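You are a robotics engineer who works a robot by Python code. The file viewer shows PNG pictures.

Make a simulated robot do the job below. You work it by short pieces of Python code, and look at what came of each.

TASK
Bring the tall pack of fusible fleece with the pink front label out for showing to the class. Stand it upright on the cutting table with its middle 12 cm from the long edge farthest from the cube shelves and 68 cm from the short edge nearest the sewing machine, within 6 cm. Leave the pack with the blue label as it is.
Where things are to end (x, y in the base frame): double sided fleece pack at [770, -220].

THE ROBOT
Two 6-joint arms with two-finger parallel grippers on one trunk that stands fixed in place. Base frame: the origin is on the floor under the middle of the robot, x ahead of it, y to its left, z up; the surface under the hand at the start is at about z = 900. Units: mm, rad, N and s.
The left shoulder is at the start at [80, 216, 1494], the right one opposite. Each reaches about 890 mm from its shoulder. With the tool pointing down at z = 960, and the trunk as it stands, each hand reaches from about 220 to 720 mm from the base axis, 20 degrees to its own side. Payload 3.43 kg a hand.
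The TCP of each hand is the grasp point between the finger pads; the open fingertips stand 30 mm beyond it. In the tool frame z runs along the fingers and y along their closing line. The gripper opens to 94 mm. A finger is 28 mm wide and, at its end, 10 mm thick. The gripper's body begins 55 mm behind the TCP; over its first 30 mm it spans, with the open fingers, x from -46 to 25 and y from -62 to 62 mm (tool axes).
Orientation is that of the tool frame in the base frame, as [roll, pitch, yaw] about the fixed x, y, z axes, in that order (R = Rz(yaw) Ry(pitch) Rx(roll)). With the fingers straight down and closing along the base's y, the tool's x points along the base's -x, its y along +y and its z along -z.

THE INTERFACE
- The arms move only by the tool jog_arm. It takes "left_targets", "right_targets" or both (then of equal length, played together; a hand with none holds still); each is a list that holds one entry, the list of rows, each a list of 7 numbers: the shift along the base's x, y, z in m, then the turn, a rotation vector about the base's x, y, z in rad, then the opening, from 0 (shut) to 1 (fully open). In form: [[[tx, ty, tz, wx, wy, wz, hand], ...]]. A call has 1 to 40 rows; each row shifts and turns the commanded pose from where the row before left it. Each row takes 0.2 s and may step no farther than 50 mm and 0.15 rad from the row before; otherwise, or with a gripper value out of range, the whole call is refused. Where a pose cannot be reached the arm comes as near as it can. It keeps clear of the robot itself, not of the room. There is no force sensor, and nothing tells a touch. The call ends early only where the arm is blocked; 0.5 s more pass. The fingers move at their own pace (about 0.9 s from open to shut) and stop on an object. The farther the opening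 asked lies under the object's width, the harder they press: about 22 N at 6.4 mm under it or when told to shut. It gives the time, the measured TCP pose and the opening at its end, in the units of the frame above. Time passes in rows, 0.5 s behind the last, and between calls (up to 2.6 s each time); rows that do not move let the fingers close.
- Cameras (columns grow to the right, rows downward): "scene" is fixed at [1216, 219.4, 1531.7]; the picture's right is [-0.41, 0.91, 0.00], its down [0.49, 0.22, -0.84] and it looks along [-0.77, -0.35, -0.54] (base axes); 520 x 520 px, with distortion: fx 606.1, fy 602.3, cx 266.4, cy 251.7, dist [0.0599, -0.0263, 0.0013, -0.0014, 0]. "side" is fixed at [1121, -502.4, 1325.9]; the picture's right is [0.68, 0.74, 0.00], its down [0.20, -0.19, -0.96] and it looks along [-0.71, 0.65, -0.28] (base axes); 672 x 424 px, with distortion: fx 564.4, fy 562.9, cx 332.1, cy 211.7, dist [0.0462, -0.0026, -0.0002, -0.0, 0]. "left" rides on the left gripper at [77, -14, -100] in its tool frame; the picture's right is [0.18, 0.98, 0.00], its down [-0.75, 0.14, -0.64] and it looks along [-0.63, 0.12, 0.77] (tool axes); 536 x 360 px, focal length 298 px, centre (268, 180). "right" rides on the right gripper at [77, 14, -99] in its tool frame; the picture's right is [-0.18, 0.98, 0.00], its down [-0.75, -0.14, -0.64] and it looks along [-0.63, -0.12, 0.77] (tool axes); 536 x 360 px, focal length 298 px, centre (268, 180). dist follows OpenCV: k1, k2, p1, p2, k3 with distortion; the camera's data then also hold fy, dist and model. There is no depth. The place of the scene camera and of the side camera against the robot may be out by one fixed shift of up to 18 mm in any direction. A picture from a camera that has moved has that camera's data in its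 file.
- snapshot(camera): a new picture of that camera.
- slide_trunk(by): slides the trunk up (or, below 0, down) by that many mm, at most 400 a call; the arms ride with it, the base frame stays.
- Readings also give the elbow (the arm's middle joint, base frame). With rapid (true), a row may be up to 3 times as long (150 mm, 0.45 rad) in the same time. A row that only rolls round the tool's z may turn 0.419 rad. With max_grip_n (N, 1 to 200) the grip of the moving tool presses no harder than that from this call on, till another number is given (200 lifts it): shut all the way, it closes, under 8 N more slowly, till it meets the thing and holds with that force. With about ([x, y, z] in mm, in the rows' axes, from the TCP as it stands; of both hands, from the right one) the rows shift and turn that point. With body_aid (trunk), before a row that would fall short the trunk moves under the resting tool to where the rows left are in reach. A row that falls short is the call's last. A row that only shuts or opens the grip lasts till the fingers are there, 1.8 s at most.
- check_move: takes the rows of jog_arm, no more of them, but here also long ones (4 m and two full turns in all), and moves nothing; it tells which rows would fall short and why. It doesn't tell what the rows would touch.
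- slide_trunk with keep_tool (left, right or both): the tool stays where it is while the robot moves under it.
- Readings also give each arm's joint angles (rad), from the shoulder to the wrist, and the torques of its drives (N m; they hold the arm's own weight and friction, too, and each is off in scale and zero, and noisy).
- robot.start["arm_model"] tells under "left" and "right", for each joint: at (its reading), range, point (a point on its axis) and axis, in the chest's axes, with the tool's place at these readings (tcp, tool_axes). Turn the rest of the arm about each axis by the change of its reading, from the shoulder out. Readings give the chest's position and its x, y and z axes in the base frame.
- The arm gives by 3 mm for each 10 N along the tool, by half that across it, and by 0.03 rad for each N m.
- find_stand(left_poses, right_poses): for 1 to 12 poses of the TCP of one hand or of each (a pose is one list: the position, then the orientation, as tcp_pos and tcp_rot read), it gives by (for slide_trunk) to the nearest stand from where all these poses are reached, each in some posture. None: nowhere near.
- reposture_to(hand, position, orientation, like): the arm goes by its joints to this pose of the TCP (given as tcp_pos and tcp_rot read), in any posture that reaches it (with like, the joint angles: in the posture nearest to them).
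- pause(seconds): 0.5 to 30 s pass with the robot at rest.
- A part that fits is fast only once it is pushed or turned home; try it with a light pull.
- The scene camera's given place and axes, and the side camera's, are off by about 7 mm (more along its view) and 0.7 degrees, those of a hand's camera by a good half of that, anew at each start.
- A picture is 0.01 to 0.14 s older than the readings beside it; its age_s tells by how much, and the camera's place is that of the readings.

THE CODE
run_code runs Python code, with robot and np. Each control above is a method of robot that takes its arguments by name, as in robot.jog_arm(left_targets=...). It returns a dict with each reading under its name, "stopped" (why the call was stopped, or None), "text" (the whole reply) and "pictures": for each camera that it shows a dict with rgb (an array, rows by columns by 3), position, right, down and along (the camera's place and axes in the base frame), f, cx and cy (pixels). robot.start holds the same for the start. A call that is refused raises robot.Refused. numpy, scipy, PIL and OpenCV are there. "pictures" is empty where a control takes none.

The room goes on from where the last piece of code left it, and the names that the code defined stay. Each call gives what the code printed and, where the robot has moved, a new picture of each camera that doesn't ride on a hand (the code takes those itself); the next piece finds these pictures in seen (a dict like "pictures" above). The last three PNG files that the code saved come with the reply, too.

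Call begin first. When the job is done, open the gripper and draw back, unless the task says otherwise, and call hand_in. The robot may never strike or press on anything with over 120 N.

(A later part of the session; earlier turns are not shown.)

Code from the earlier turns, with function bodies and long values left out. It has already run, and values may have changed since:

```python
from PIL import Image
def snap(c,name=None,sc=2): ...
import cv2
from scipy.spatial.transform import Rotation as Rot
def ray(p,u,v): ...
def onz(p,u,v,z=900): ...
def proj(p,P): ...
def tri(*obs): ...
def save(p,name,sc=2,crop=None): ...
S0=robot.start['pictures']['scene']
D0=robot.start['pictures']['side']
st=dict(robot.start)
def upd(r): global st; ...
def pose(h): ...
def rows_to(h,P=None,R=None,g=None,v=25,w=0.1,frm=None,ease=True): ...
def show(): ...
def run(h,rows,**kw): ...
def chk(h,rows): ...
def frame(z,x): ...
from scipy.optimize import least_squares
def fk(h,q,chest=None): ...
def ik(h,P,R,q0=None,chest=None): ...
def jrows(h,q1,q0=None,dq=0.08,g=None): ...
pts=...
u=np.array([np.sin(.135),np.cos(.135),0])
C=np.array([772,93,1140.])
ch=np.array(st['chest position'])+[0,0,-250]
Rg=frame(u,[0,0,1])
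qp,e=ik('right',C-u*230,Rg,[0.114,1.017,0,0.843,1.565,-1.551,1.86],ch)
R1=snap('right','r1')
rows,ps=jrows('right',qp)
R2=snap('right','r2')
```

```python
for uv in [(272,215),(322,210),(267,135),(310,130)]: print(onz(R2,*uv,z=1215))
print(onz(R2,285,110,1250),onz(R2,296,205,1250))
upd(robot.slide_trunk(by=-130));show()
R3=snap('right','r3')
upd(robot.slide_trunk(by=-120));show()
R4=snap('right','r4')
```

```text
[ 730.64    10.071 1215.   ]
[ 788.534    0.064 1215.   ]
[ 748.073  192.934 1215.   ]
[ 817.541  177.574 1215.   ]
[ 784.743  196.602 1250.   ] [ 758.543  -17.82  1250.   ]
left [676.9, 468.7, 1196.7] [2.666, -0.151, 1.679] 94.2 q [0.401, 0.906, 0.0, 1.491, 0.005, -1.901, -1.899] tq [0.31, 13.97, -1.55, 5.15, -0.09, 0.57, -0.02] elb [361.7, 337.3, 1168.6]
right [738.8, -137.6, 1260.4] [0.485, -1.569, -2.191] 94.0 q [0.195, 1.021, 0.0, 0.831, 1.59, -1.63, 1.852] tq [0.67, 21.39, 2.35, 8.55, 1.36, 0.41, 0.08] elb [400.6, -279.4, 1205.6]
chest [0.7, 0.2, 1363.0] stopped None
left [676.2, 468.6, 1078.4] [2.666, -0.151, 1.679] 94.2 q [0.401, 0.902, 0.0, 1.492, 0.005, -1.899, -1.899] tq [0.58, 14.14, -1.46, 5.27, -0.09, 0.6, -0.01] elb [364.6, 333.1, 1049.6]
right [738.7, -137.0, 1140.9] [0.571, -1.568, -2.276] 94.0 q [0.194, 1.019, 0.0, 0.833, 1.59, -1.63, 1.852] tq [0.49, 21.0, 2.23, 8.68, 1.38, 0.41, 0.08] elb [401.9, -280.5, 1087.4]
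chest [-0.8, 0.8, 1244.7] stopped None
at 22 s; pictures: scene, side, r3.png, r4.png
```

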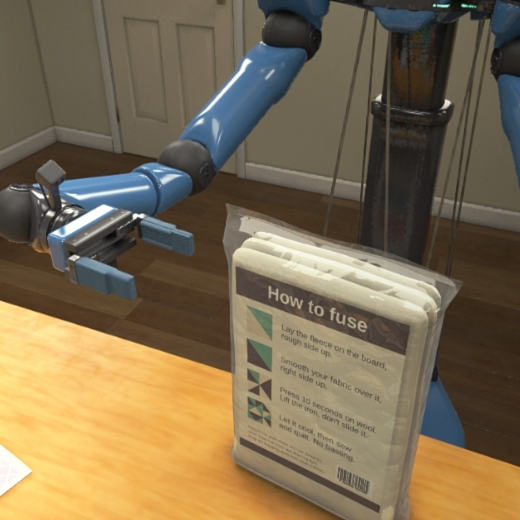

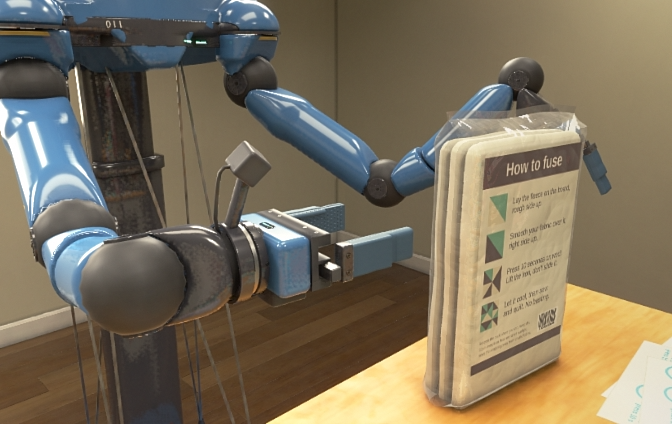

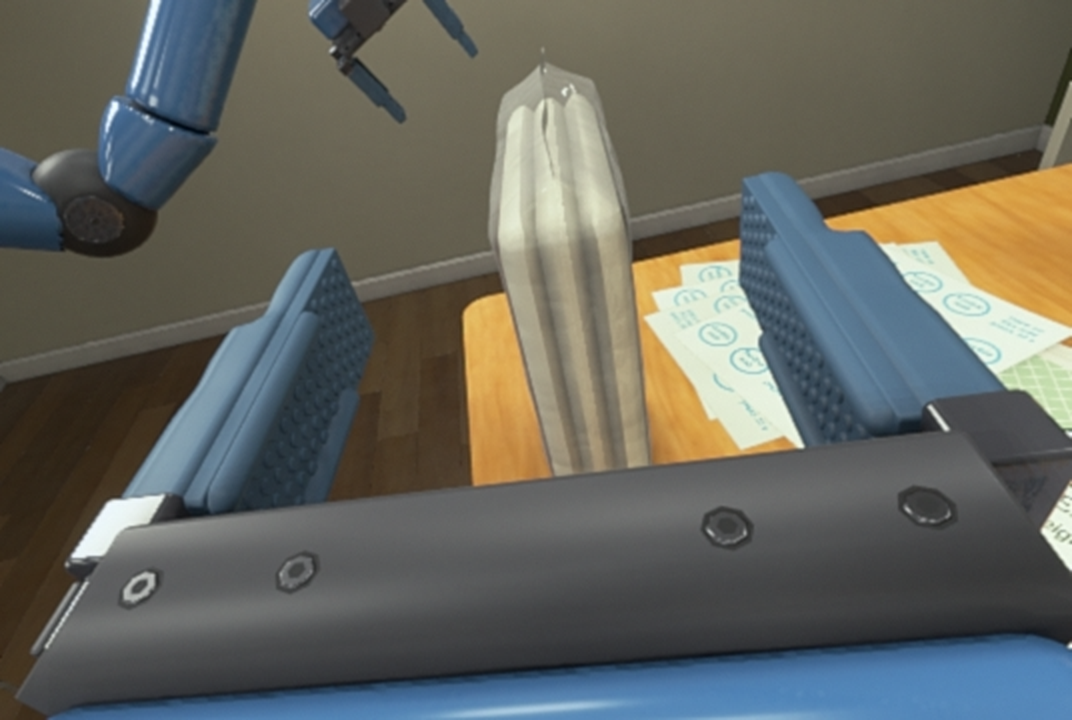

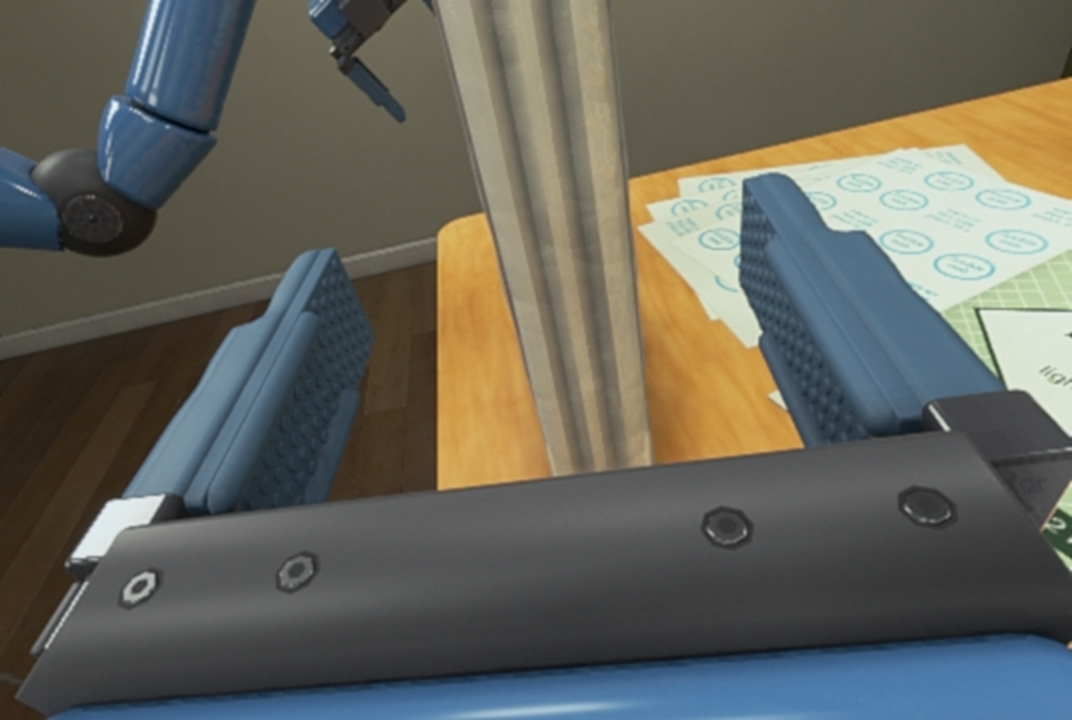

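```python
P,R=pose('right');M=R.as_matrix();print(M)
for s in(-1,1):
  for t in (14,-14): print(s,t,proj(R4,P+M@[t,47*s,30])*2)
def onplane(p,uv,P0,n):
    o,d=ray(p,*uv);return o+d*((P0-o)@n)/(d@n)
for uv in [(440,0),(496,250),(552,475),(610,0),(632,230),(652,465)]:
    X=onplane(R4,np.array(uv)/2,np.array([760,0,0.]),u);print(uv,X,M.T@(X-P))
print(tri((R2,285,110),(R3,271,24)),tri((R2,297,206),(R3,277,88)))
print(tri((R2,272,215),(R3,249,120)),tri((R2,322,210),(R3,316,112)))
# table height from sheet corner
print(tri((R2,326,196),(R3,322,158),(R4,319,113)))
D1=seen['side'];S1=seen['scene'];save(D1,'side',2);save(S1,'scene',2)
for s in(-1,1): print(proj(D1,P+M@[0,52*s,30])*2,proj(S1,P+M@[0,52*s,30])*2)
```

```text
[[-0.002  0.991  0.134]
 [-0.002 -0.134  0.991]
 [ 1.     0.002  0.002]]
-1 14 [[333.996 247.255]]
-1 -14 [[374.624 336.606]]
1 14 [[727.116 179.476]]
1 -14 [[724.994 283.222]]
(440, 0) [ 732.712    3.706 1187.22 ] [ 46.032 -24.691 138.749]
(496, 250) [ 729.948    4.082 1088.565] [-52.619 -27.629 138.519]
(552, 475) [728.876   4.228 928.852] [-212.33   -28.953  138.144]
(610, 0) [ 790.015   -4.077 1176.549] [ 35.273  33.121 138.677]
(632, 230) [ 790.472   -4.139 1087.423] [-53.854  33.448 138.467]
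(652, 465) [789.823  -4.051 927.216] [-214.059   32.551  138.091]
(array([ 787.4,  216.2, 1240.1]), [np.float64(0.7), np.float64(0.7)]) (array([ 760.5,  -13.6, 1243.9]), [np.float64(0.7), np.float64(0.7)])
(array([ 731.4,   19.5, 1205.4]), [np.float64(1.1), np.float64(1.1)]) (array([ 793.2,   11.3, 1202.3]), [np.float64(2.4), np.float64(2.4)])
(array([872.5, 345.1, 896.1]), [np.float64(1.5), np.float64(2.4), np.float64(1.3)])
[[673.107 451.064]] [[404.319 508.83 ]]
[[800.28  504.668]] [[286.302 597.344]]
at 22 s; pictures: side.png, scene.png
```

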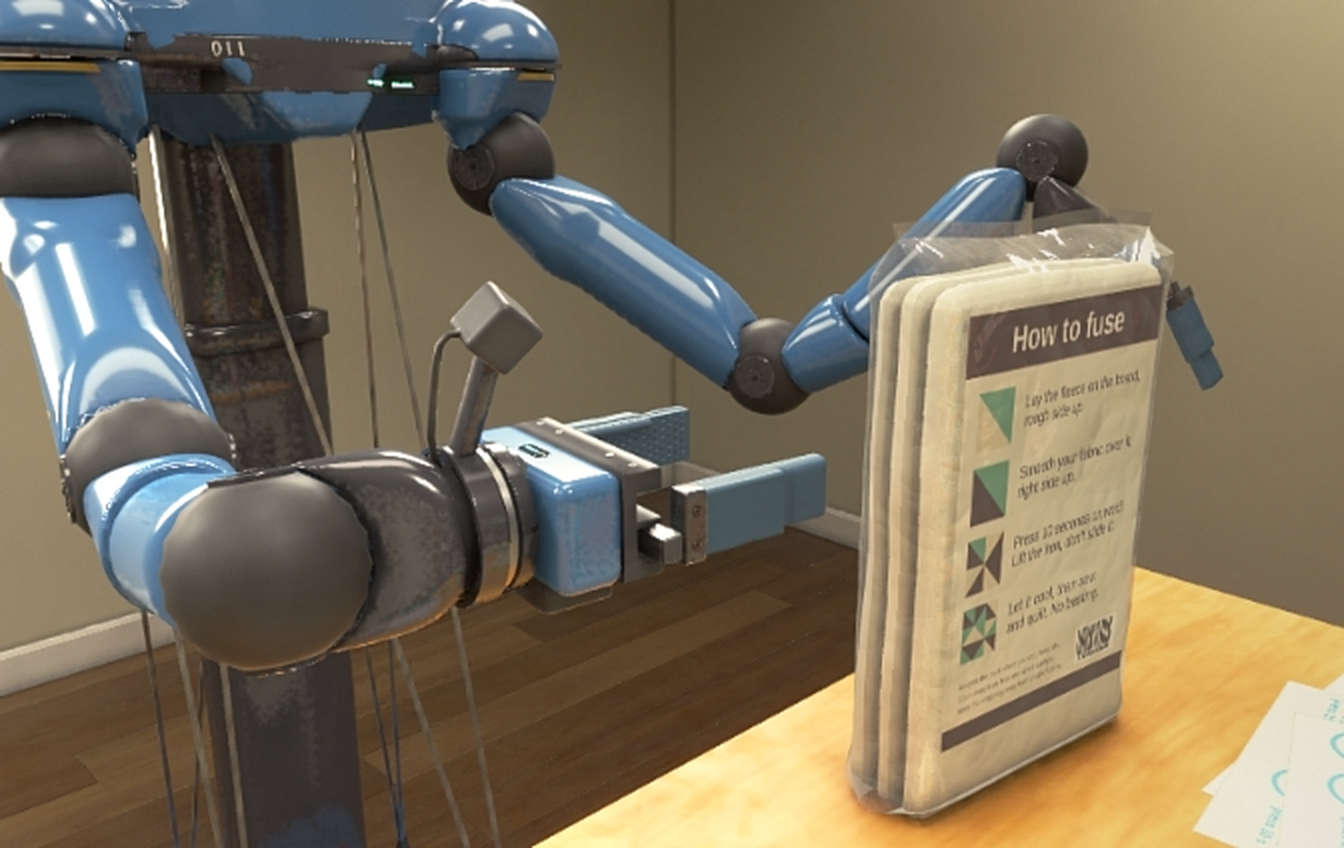

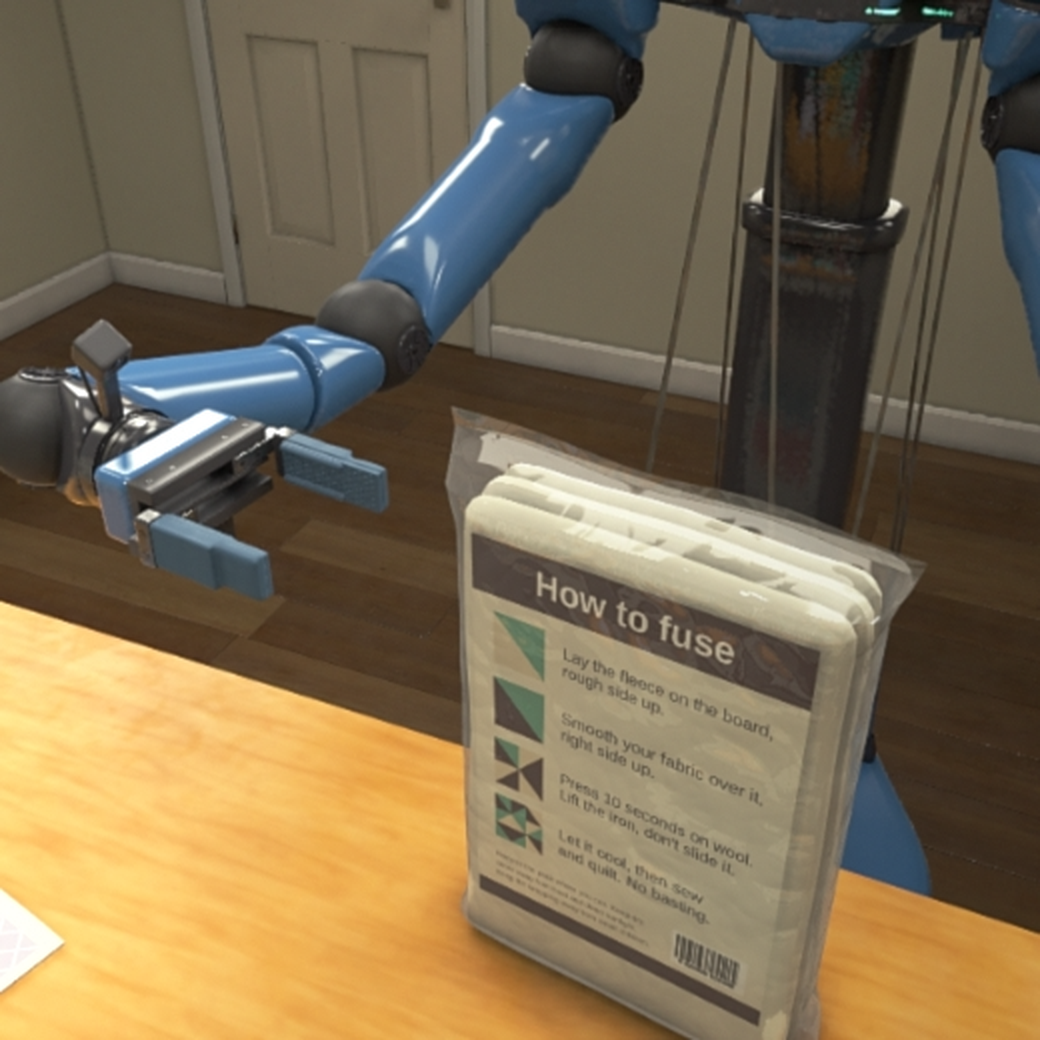

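```python
a=tri((S1,268/2,578/2),(D1,822/2,485/2))[0];b=tri((S1,386/2,490/2),(D1,688/2,432/2))[0]
print((a+b)/2-(P+M@[0,0,30]))
off=(a+b)/2-(P+M@[0,0,30])
for k,(a,b) in pts.items() if isinstance(pts,dict) else []: pass
for X in ([802.9,2.7,1219.5],[826.,169.3,1220.3],[770.5,-22,1264.8],[800.9,199.8,1257.8]): print(M.T@(np.array(X)-off-P))
n=M[:,1].copy();n[2]=0
P0=P.copy()
run('right',rows_to('right',P0+n*3+u*85,Rg,v=20));show()
R5=snap('right','r5')
```

```text
[12.686 -2.68  16.579]
[ 61.624  32.094 148.138]
[ 62.027  32.695 316.332]
[107.035   3.358 119.432]
[ 99.508   3.797 343.288]
left [677.1, 469.5, 1076.6] [2.666, -0.151, 1.679] 94.2 q [0.401, 0.902, 0.0, 1.492, 0.005, -1.899, -1.899] tq [0.35, 14.52, -1.81, 5.04, -0.08, 0.52, -0.01] elb [364.6, 333.1, 1049.6]
right [753.3, -52.0, 1139.3] [0.145, -1.568, -1.848] 94.0 q [0.063, 1.04, 0.0, 0.789, 1.555, -1.503, 1.829] tq [0.39, 21.49, 2.24, 9.42, 1.3, 0.47, 0.11] elb [410.6, -234.3, 1094.0]
chest [-0.3, 0.9, 1244.6] stopped None
at 24 s; pictures: scene, side, r5.png
```

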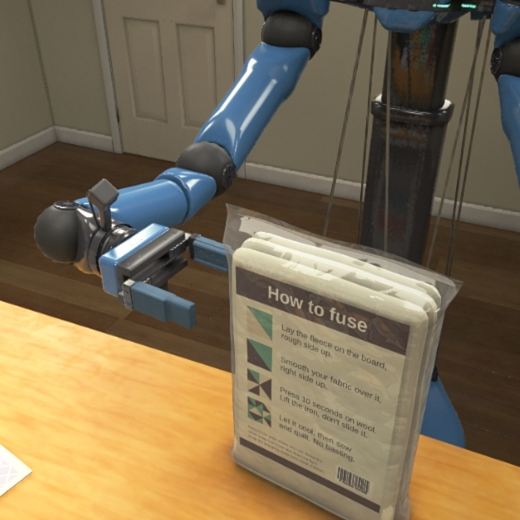

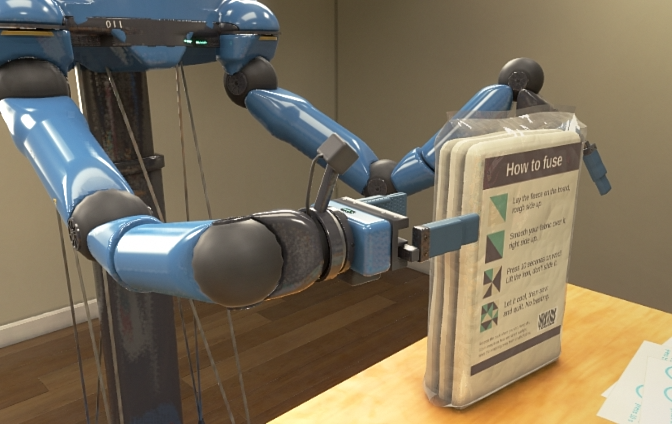

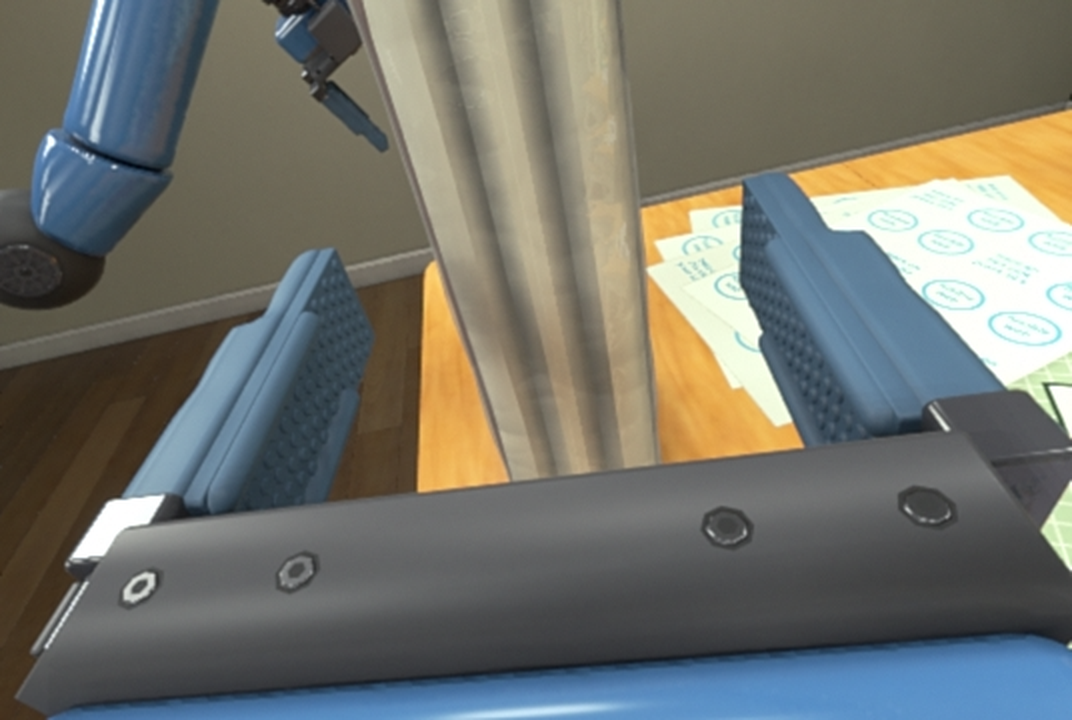

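```python
Pg=P0+n*3+u*167;Pg[2]=1140
rows=rows_to('right',Pg,Rg,v=14);chk('right',rows);run('right',rows);show()
R6=snap('right','r6')
P,R=pose('right');M=R.as_matrix()
```

```text
every row is in reach
left [677.1, 469.6, 1076.5] [2.666, -0.151, 1.679] 94.2 q [0.401, 0.902, 0.0, 1.492, 0.005, -1.899, -1.899] tq [0.42, 14.65, -1.41, 4.96, -0.1, 0.57, -0.04] elb [364.6, 333.1, 1049.6]
right [766.0, 27.0, 1141.7] [-1.941, -1.565, 0.238] 94.0 q [-0.059, 1.098, 0.0, 0.677, 1.529, -1.384, 1.784] tq [0.9, 21.89, 2.29, 9.47, 1.31, 0.45, 0.14] elb [418.3, -196.1, 1116.3]
chest [1.4, -0.4, 1244.9] stopped None
at 26 s; pictures: scene, side, r6.png
```

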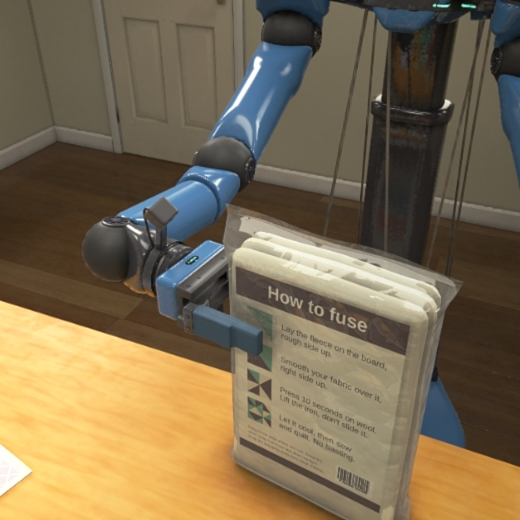

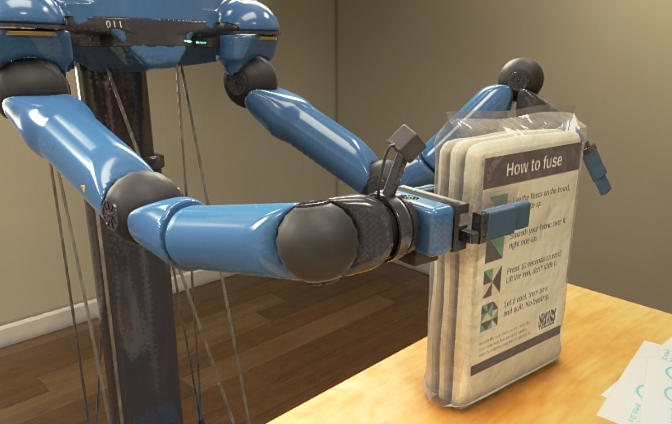

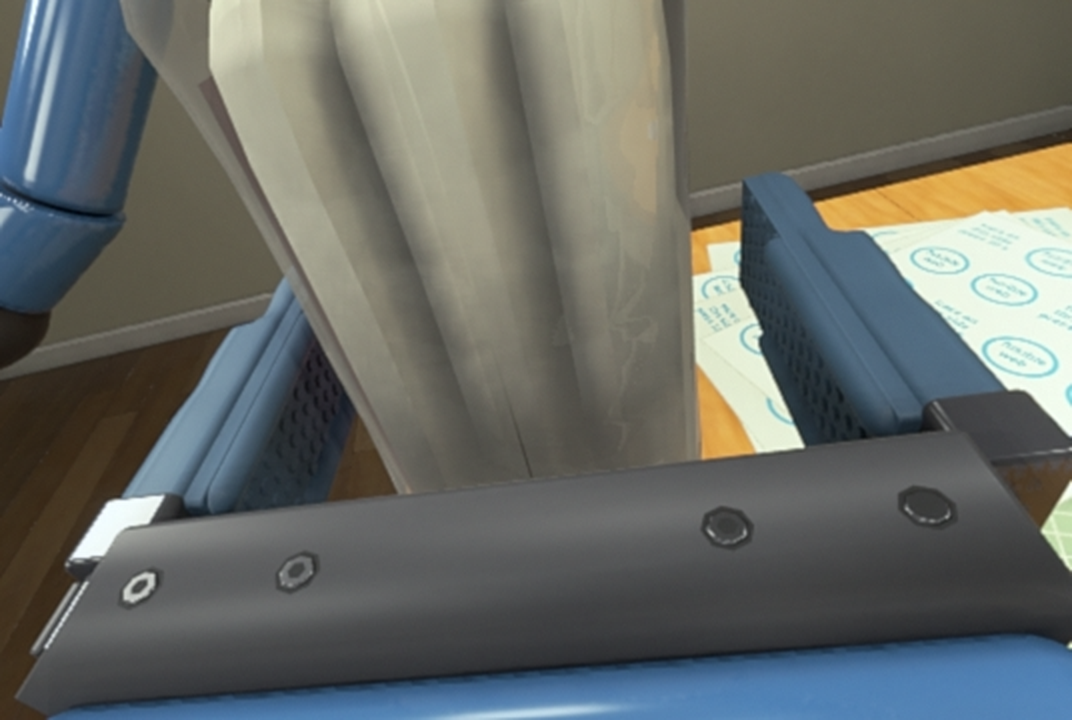

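```python
z6=[0]*6
run('right',[z6+[g] for g in(0.8,0.74,0.68,0.62,0.55,0.45)]+[z6+[0.3]]*2);show()
Pc,Rc=pose('right')
R7=snap('right','r7')
```

```text
left [677.1, 469.6, 1076.5] [2.667, -0.151, 1.679] 94.2 q [0.401, 0.902, 0.0, 1.492, 0.005, -1.899, -1.899] tq [0.34, 14.06, -1.61, 5.24, -0.08, 0.5, -0.01] elb [364.6, 333.1, 1049.6]
right [763.4, 26.5, 1140.5] [-1.858, -1.567, 0.149] 50.3 q [-0.059, 1.089, 0.0, 0.695, 1.527, -1.379, 1.792] tq [0.78, 22.14, 2.15, 9.53, 1.41, 0.32, 0.13] elb [418.0, -195.3, 1112.1]
chest [1.4, -0.4, 1244.9] stopped None
at 29 s; pictures: scene, side, r7.png
```

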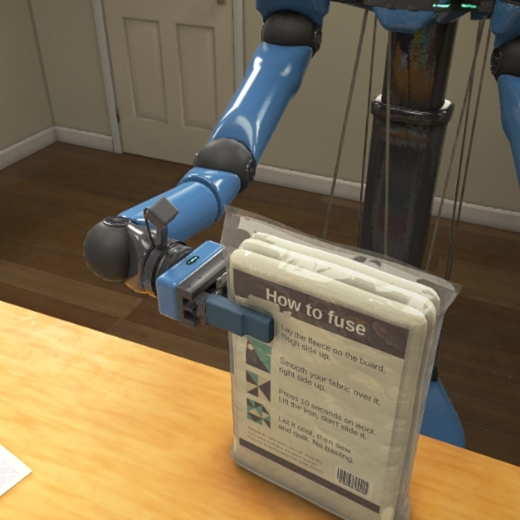

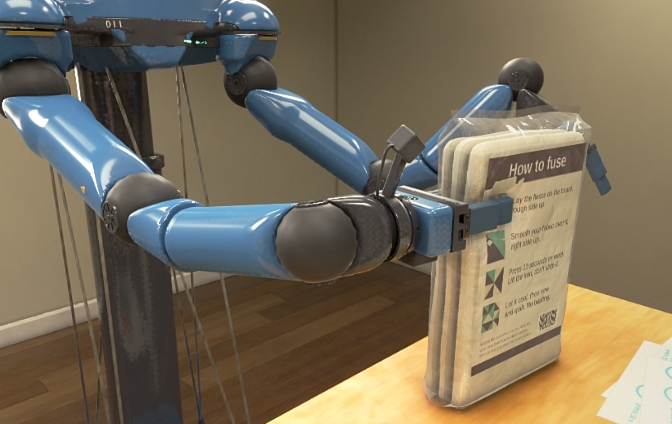

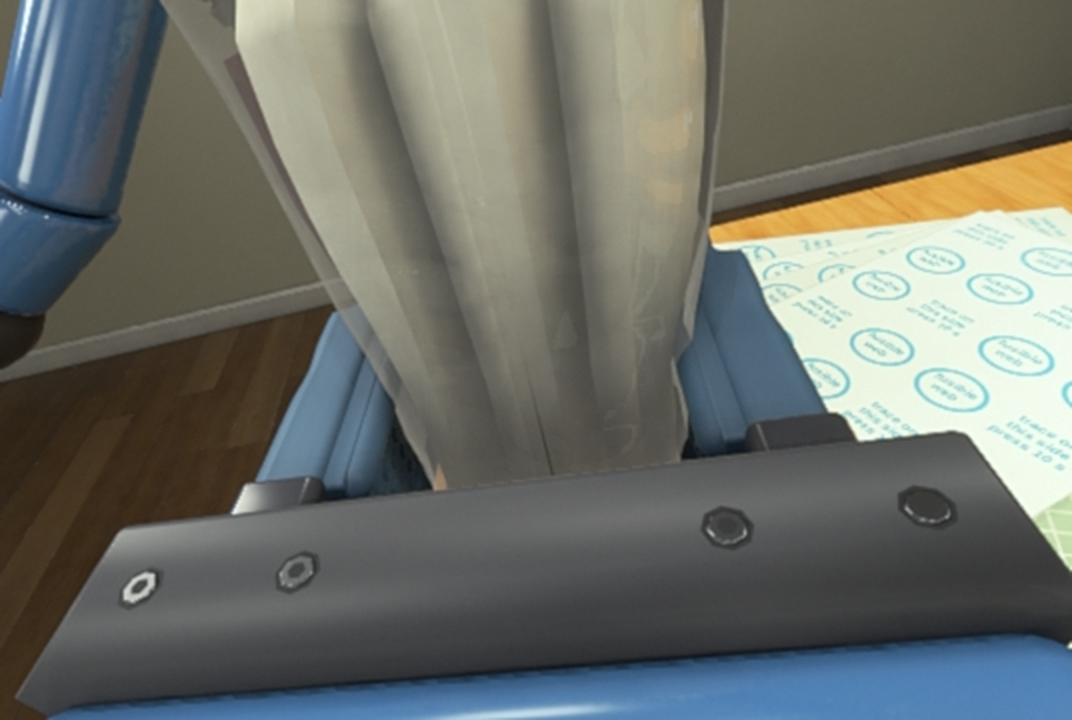

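```python
run('right',rows_to('right',Pc+[0,0,35],Rc,v=8));upd(robot.pause(seconds=1.0));show()
R8=snap('right','r8');D2=snap('side','side')
```

```text
left [677.3, 469.6, 1076.3] [2.667, -0.151, 1.679] 94.2 q [0.401, 0.902, 0.0, 1.492, 0.005, -1.899, -1.899] tq [0.56, 14.23, -1.53, 4.78, -0.07, 0.49, 0.01] elb [364.6, 333.1, 1049.6]
right [764.1, 25.6, 1176.7] [-2.248, -1.564, 0.538] 49.5 q [-0.059, 1.115, 0.0, 0.756, 1.508, -1.384, 1.881] tq [0.37, 23.36, 1.99, 9.6, 1.75, 0.58, 0.12] elb [421.1, -195.4, 1121.9]
chest [1.6, -0.4, 1244.9] stopped None
at 33 s; pictures: scene, side, r8.png, side.png
```

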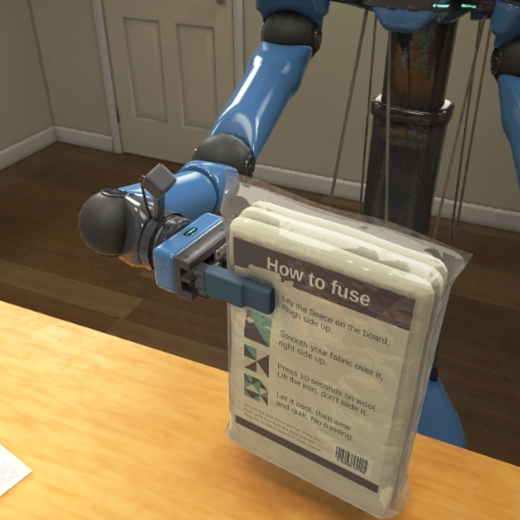

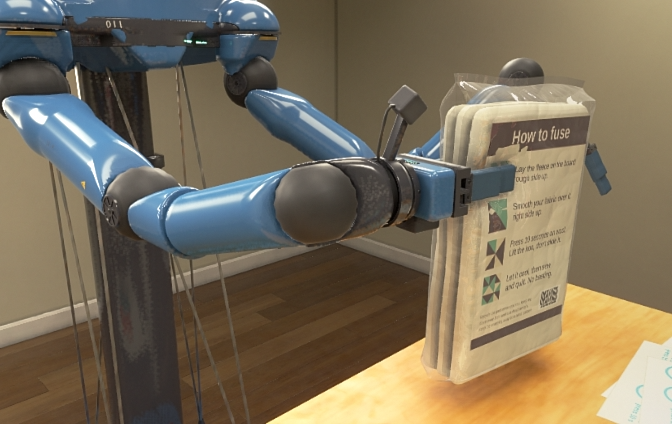

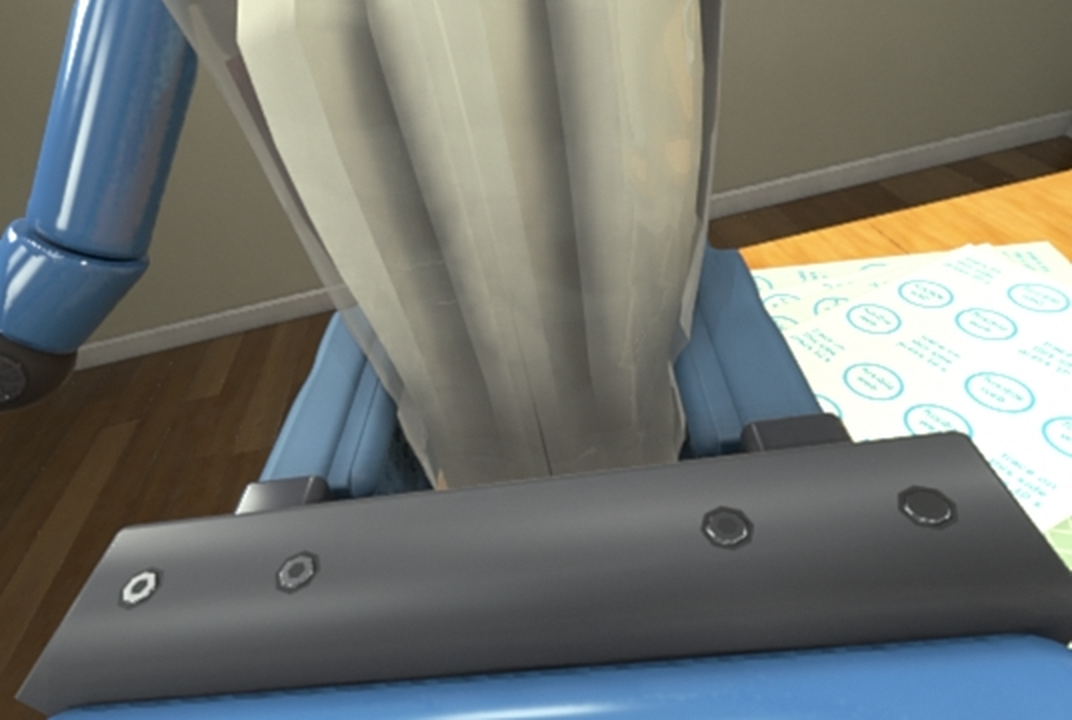

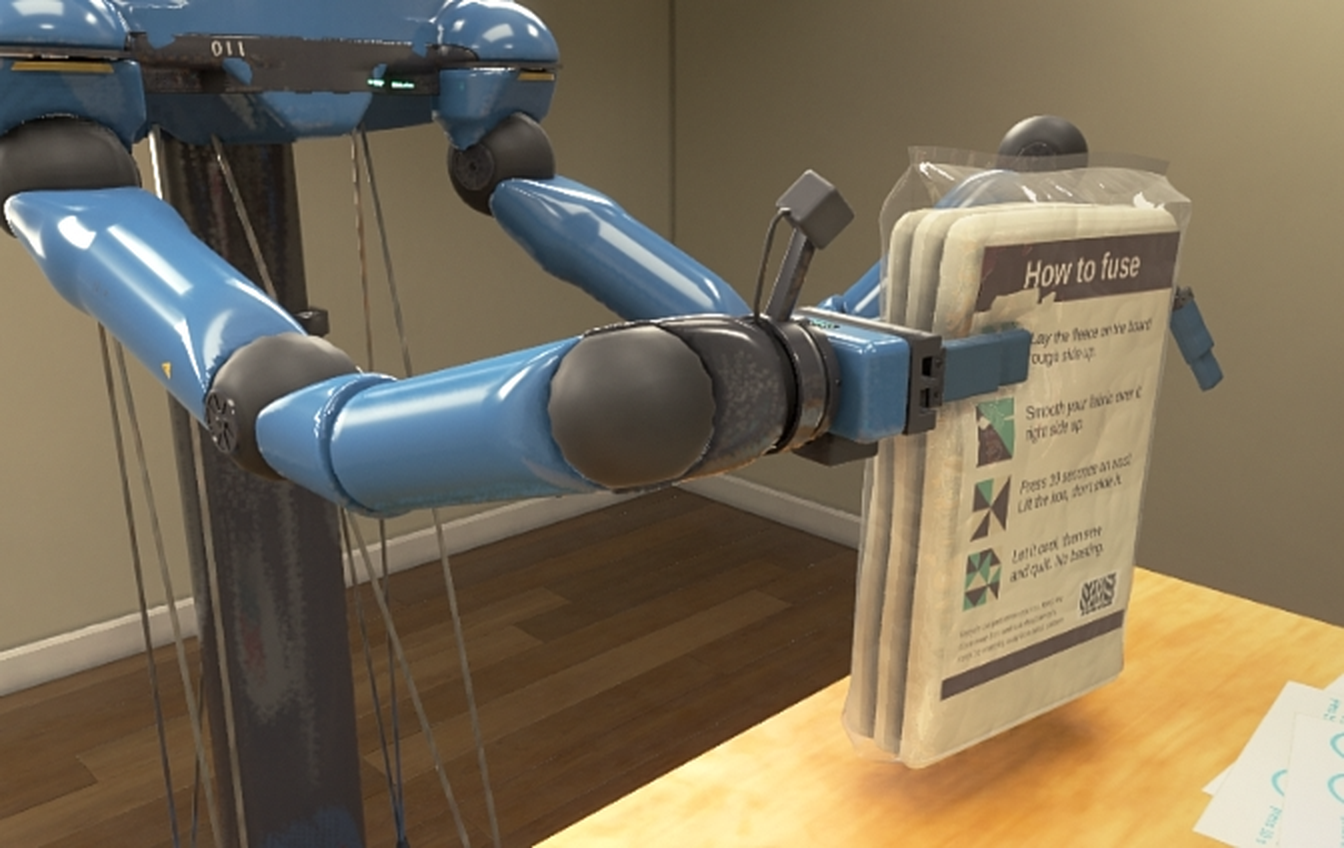

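```python
# label frame in the fixed cameras' coordinates
A=np.array([802.9,2.7,1219.5]);B=np.array([826.,169.3,1220.3])
e1=B-A;e1[2]=0;e1/=np.linalg.norm(e1);e2=np.array([0,0,-1.]);nn=np.cross(e2,e1);print(nn)
Cc=(A+B)/2-nn*29;Cc[2]=1070+off[2]   # pack centre
sc=2.0
gx,gy=np.meshgrid(np.arange(-10,180,1/sc),np.arange(-10,262,1/sc))
G=A+gx[...,None]*e1+gy[...,None]*e2
def xf(X,t): return Rot.from_rotvec(t[3:]).apply(X-Cc)+Cc+t[:3]
def rect(p,t):
    uv=proj(p,xf(G.reshape(-1,3),t)).reshape(*gx.shape,2).astype(np.float32)
    return cv2.remap(cv2.cvtColor(p['rgb'],cv2.COLOR_RGB2GRAY),uv[...,0],uv[...,1],cv2.INTER_CUBIC)
T0=[rect(S0,np.zeros(6)),rect(D0,np.zeros(6))]
def track(S,D,t,it=3,rad=24):
    t=np.array(t,float)
    for _ in range(it):
        obs=[];ims=[]
        for p,T in zip((S,D),T0):
            I=rect(p,t);ims.append(I);w=22
            for y in range(rad+w,T.shape[0]-rad-w,26):
                for x in range(rad+w,T.shape[1]-rad-w,26):
                    tp=T[y-w:y+w+1,x-w:x+w+1]
                    if tp.std()<10: continue
                    m=cv2.matchTemplate(I[y-w-rad:y+w+rad+1,x-w-rad:x+w+rad+1],tp,cv2.TM_CCOEFF_NORMED)
                    _,mx,_,l=cv2.minMaxLoc(m)
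                    if mx<0.7: continue
                    obs.append((p,G[y,x],proj(p,xf(G[y+l[1]-rad,x+l[0]-rad][None],t))[0]))
        def f(t):
            o=[]
            for p in (S,D):
                X=np.array([a[1] for a in obs if a[0] is p]);U=np.array([a[2] for a in obs if a[0] is p])
                if len(X): o.append((proj(p,xf(X,t))-U).ravel())
            return np.concatenate(o)
        s=least_squares(f,t,loss='cauchy',f_scale=1.0,x_scale=[1,1,1,.005,.005,.005]);t=s.x
    Image.fromarray(np.hstack([T0[0],ims[0],T0[1],ims[1]])).save('rect.png')
    Rr=Rot.from_rotvec(t[3:])
    print('n',len(obs),sum(a[0] is S for a in obs),'med',np.median(np.abs(s.fun)),'centre',Cc+t[:3]-off,'up',Rr.apply([0,0,1]),'yaw',np.degrees(np.arctan2(*Rr.apply(e1)[1::-1])))
    return t
print('start centre',Cc-off)
t1=track(seen['scene'],seen['side'],[0,0,32,0,0,0]);print(t1)
```

```text
[ 0.991 -0.137  0.   ]
start centre [ 773.039   92.663 1070.   ]
n 326 154 med 0.3943349448468041 centre [ 775.809   91.111 1103.456] up [0.015 0.023 1.   ] yaw 81.76615029355224
[ 2.77  -1.552 33.456 -0.023  0.015 -0.006]
at 33 s; pictures: rect.png
```

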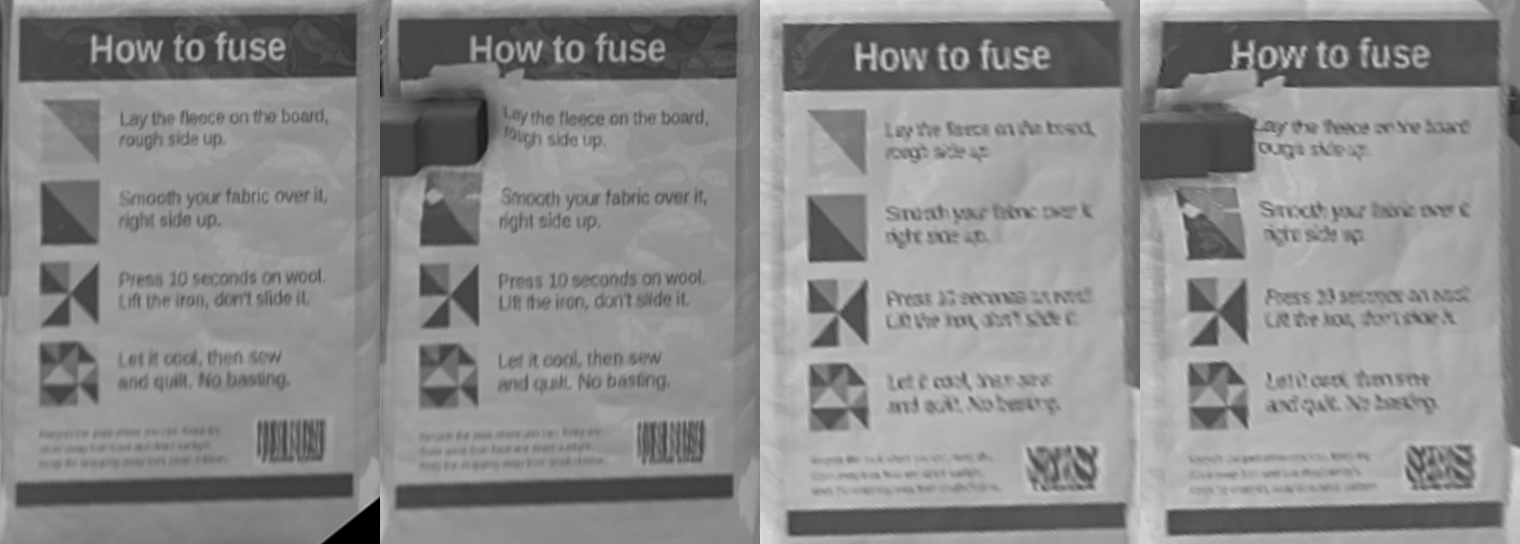

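```python
P,R=pose('right');c=Cc+t1[:3]-off
Rz=Rot.from_euler('z',-12,degrees=True)
Rd=Rz*Rot.from_rotvec(t1[3:]).inv()
Pt=np.array([770,-220,1105])+Rd.apply(P-c);Rt=Rd*R
print(Pt,Rt.as_matrix())
rows=rows_to('right',Pt,Rt,v=16)
ut=Rt.as_matrix()[:,2].copy();ut[2]=0
r=chk('right',rows+rows_to('right',Pt-[0,0,36],Rt,frm=(Pt,Rt))+rows_to('right',Pt-[0,0,36]-ut*105,Rt,frm=(Pt-[0,0,36],Rt)))
if 'every row' in r['text']:
    run('right',rows);upd(robot.pause(seconds=0.7));show()
    S2=snap('scene');D2=snap('side')
    t2=track(S2,D2,np.r_[np.array([770,-220,1105])+off-Cc,Rz.as_rotvec()]);print(t2)
```

```text
[ 743.884 -283.2   1176.535] [[-0.013  0.942  0.336]
 [-0.017 -0.336  0.942]
 [ 1.     0.007  0.021]]
every row is in reach
left [677.3, 469.5, 1076.4] [2.667, -0.151, 1.679] 94.2 q [0.401, 0.902, 0.0, 1.492, 0.005, -1.899, -1.899] tq [0.46, 14.32, -1.67, 5.28, -0.1, 0.46, -0.05] elb [364.6, 333.1, 1049.6]
right [743.4, -281.1, 1176.0] [0.217, -1.547, -2.123] 49.5 q [0.41, 1.082, 0.0, 0.806, 1.616, -1.637, 1.885] tq [0.49, 22.86, 2.21, 9.12, 1.78, 0.65, 0.11] elb [385.4, -348.3, 1108.6]
chest [1.6, -0.5, 1244.9] stopped None
n 189 60 med 0.8422655829632504 centre [ 773.196 -216.919 1105.27 ] up [ 0.007 -0.004  1.   ] yaw 69.6553092347337
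[   0.157 -309.582   35.27     0.003    0.007   -0.217]
at 38 s; pictures: scene, side, scene.png, side.png, rect.png
```

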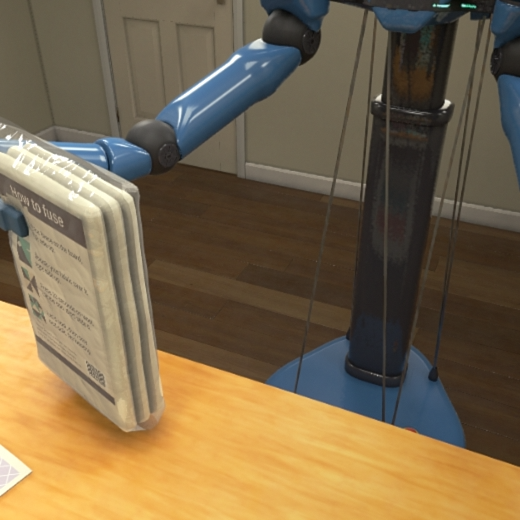

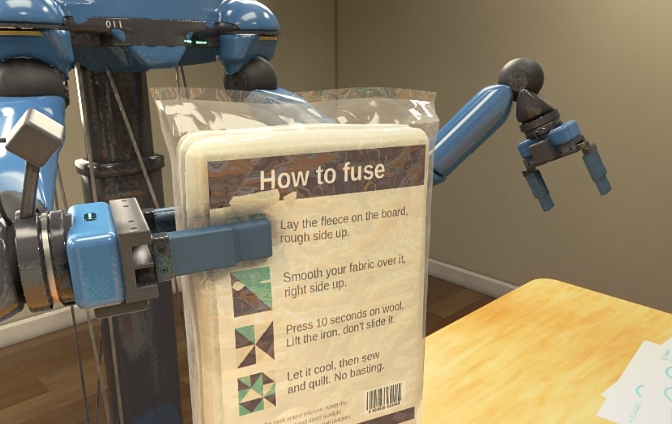

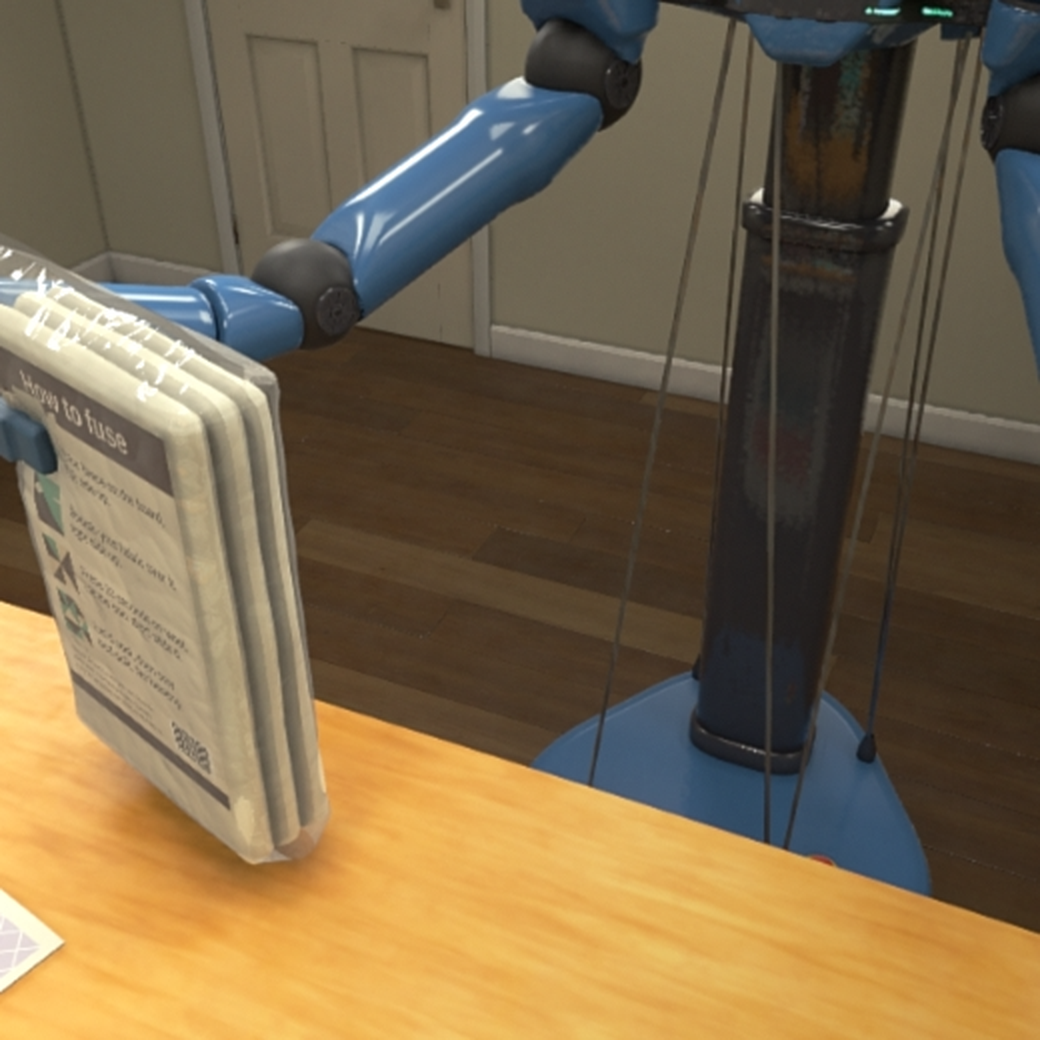

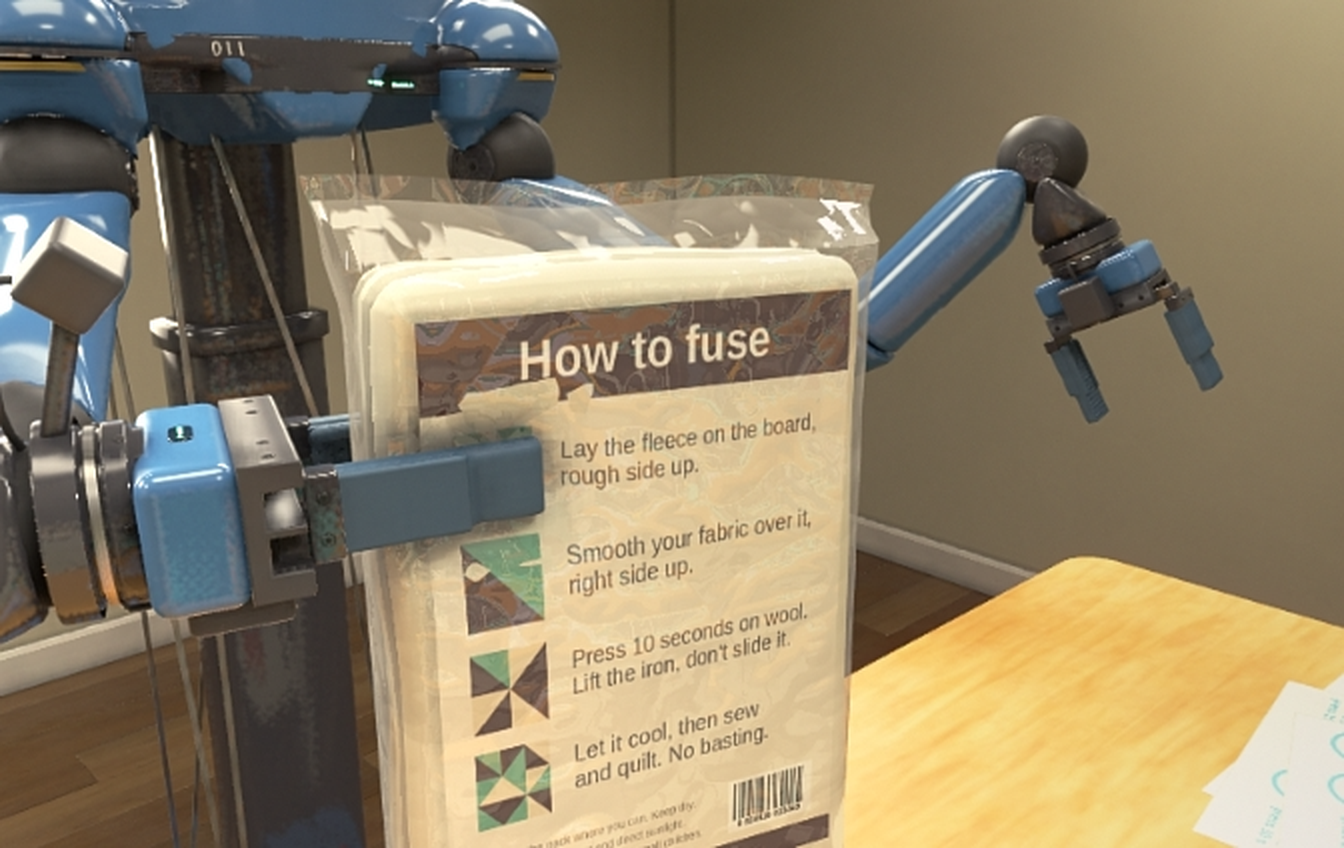

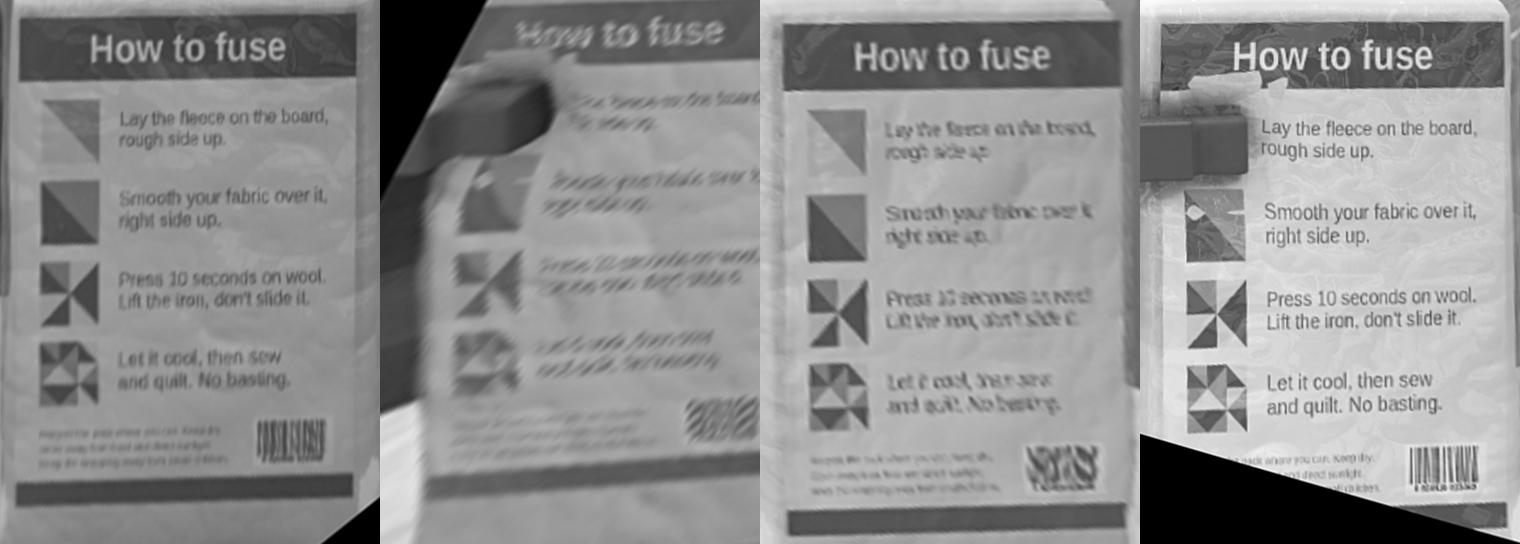

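```python
P,R=pose('right')
run('right',rows_to('right',[P[0]-1,P[1]-2,1140.0],R,v=6));upd(robot.pause(seconds=0.6));show()
S3=snap('scene');D3=snap('side');R9=snap('right','r9')
t3=track(S3,D3,t2-[0,0,35,0,0,0]);print(t3)
```

```text
left [677.2, 469.5, 1076.5] [2.667, -0.151, 1.679] 94.2 q [0.401, 0.902, 0.0, 1.492, 0.005, -1.899, -1.899] tq [0.6, 14.32, -1.51, 5.1, -0.1, 0.53, -0.02] elb [364.6, 333.1, 1049.6]
right [742.7, -284.1, 1140.3] [0.212, -1.548, -2.117] 49.5 q [0.414, 1.051, 0.0, 0.756, 1.611, -1.642, 1.805] tq [0.36, 22.07, 2.17, 9.19, 1.63, 0.45, 0.1] elb [383.5, -349.7, 1098.7]
chest [1.4, -0.6, 1244.9] stopped None
n 169 62 med 0.9343816537943894 centre [ 772.276 -218.512 1070.385] up [ 0.009 -0.007  1.   ] yaw 69.30703905366634
[  -0.763 -311.176    0.385    0.006    0.01    -0.223]
at 41 s; pictures: scene, side, side.png, r9.png, rect.png
```

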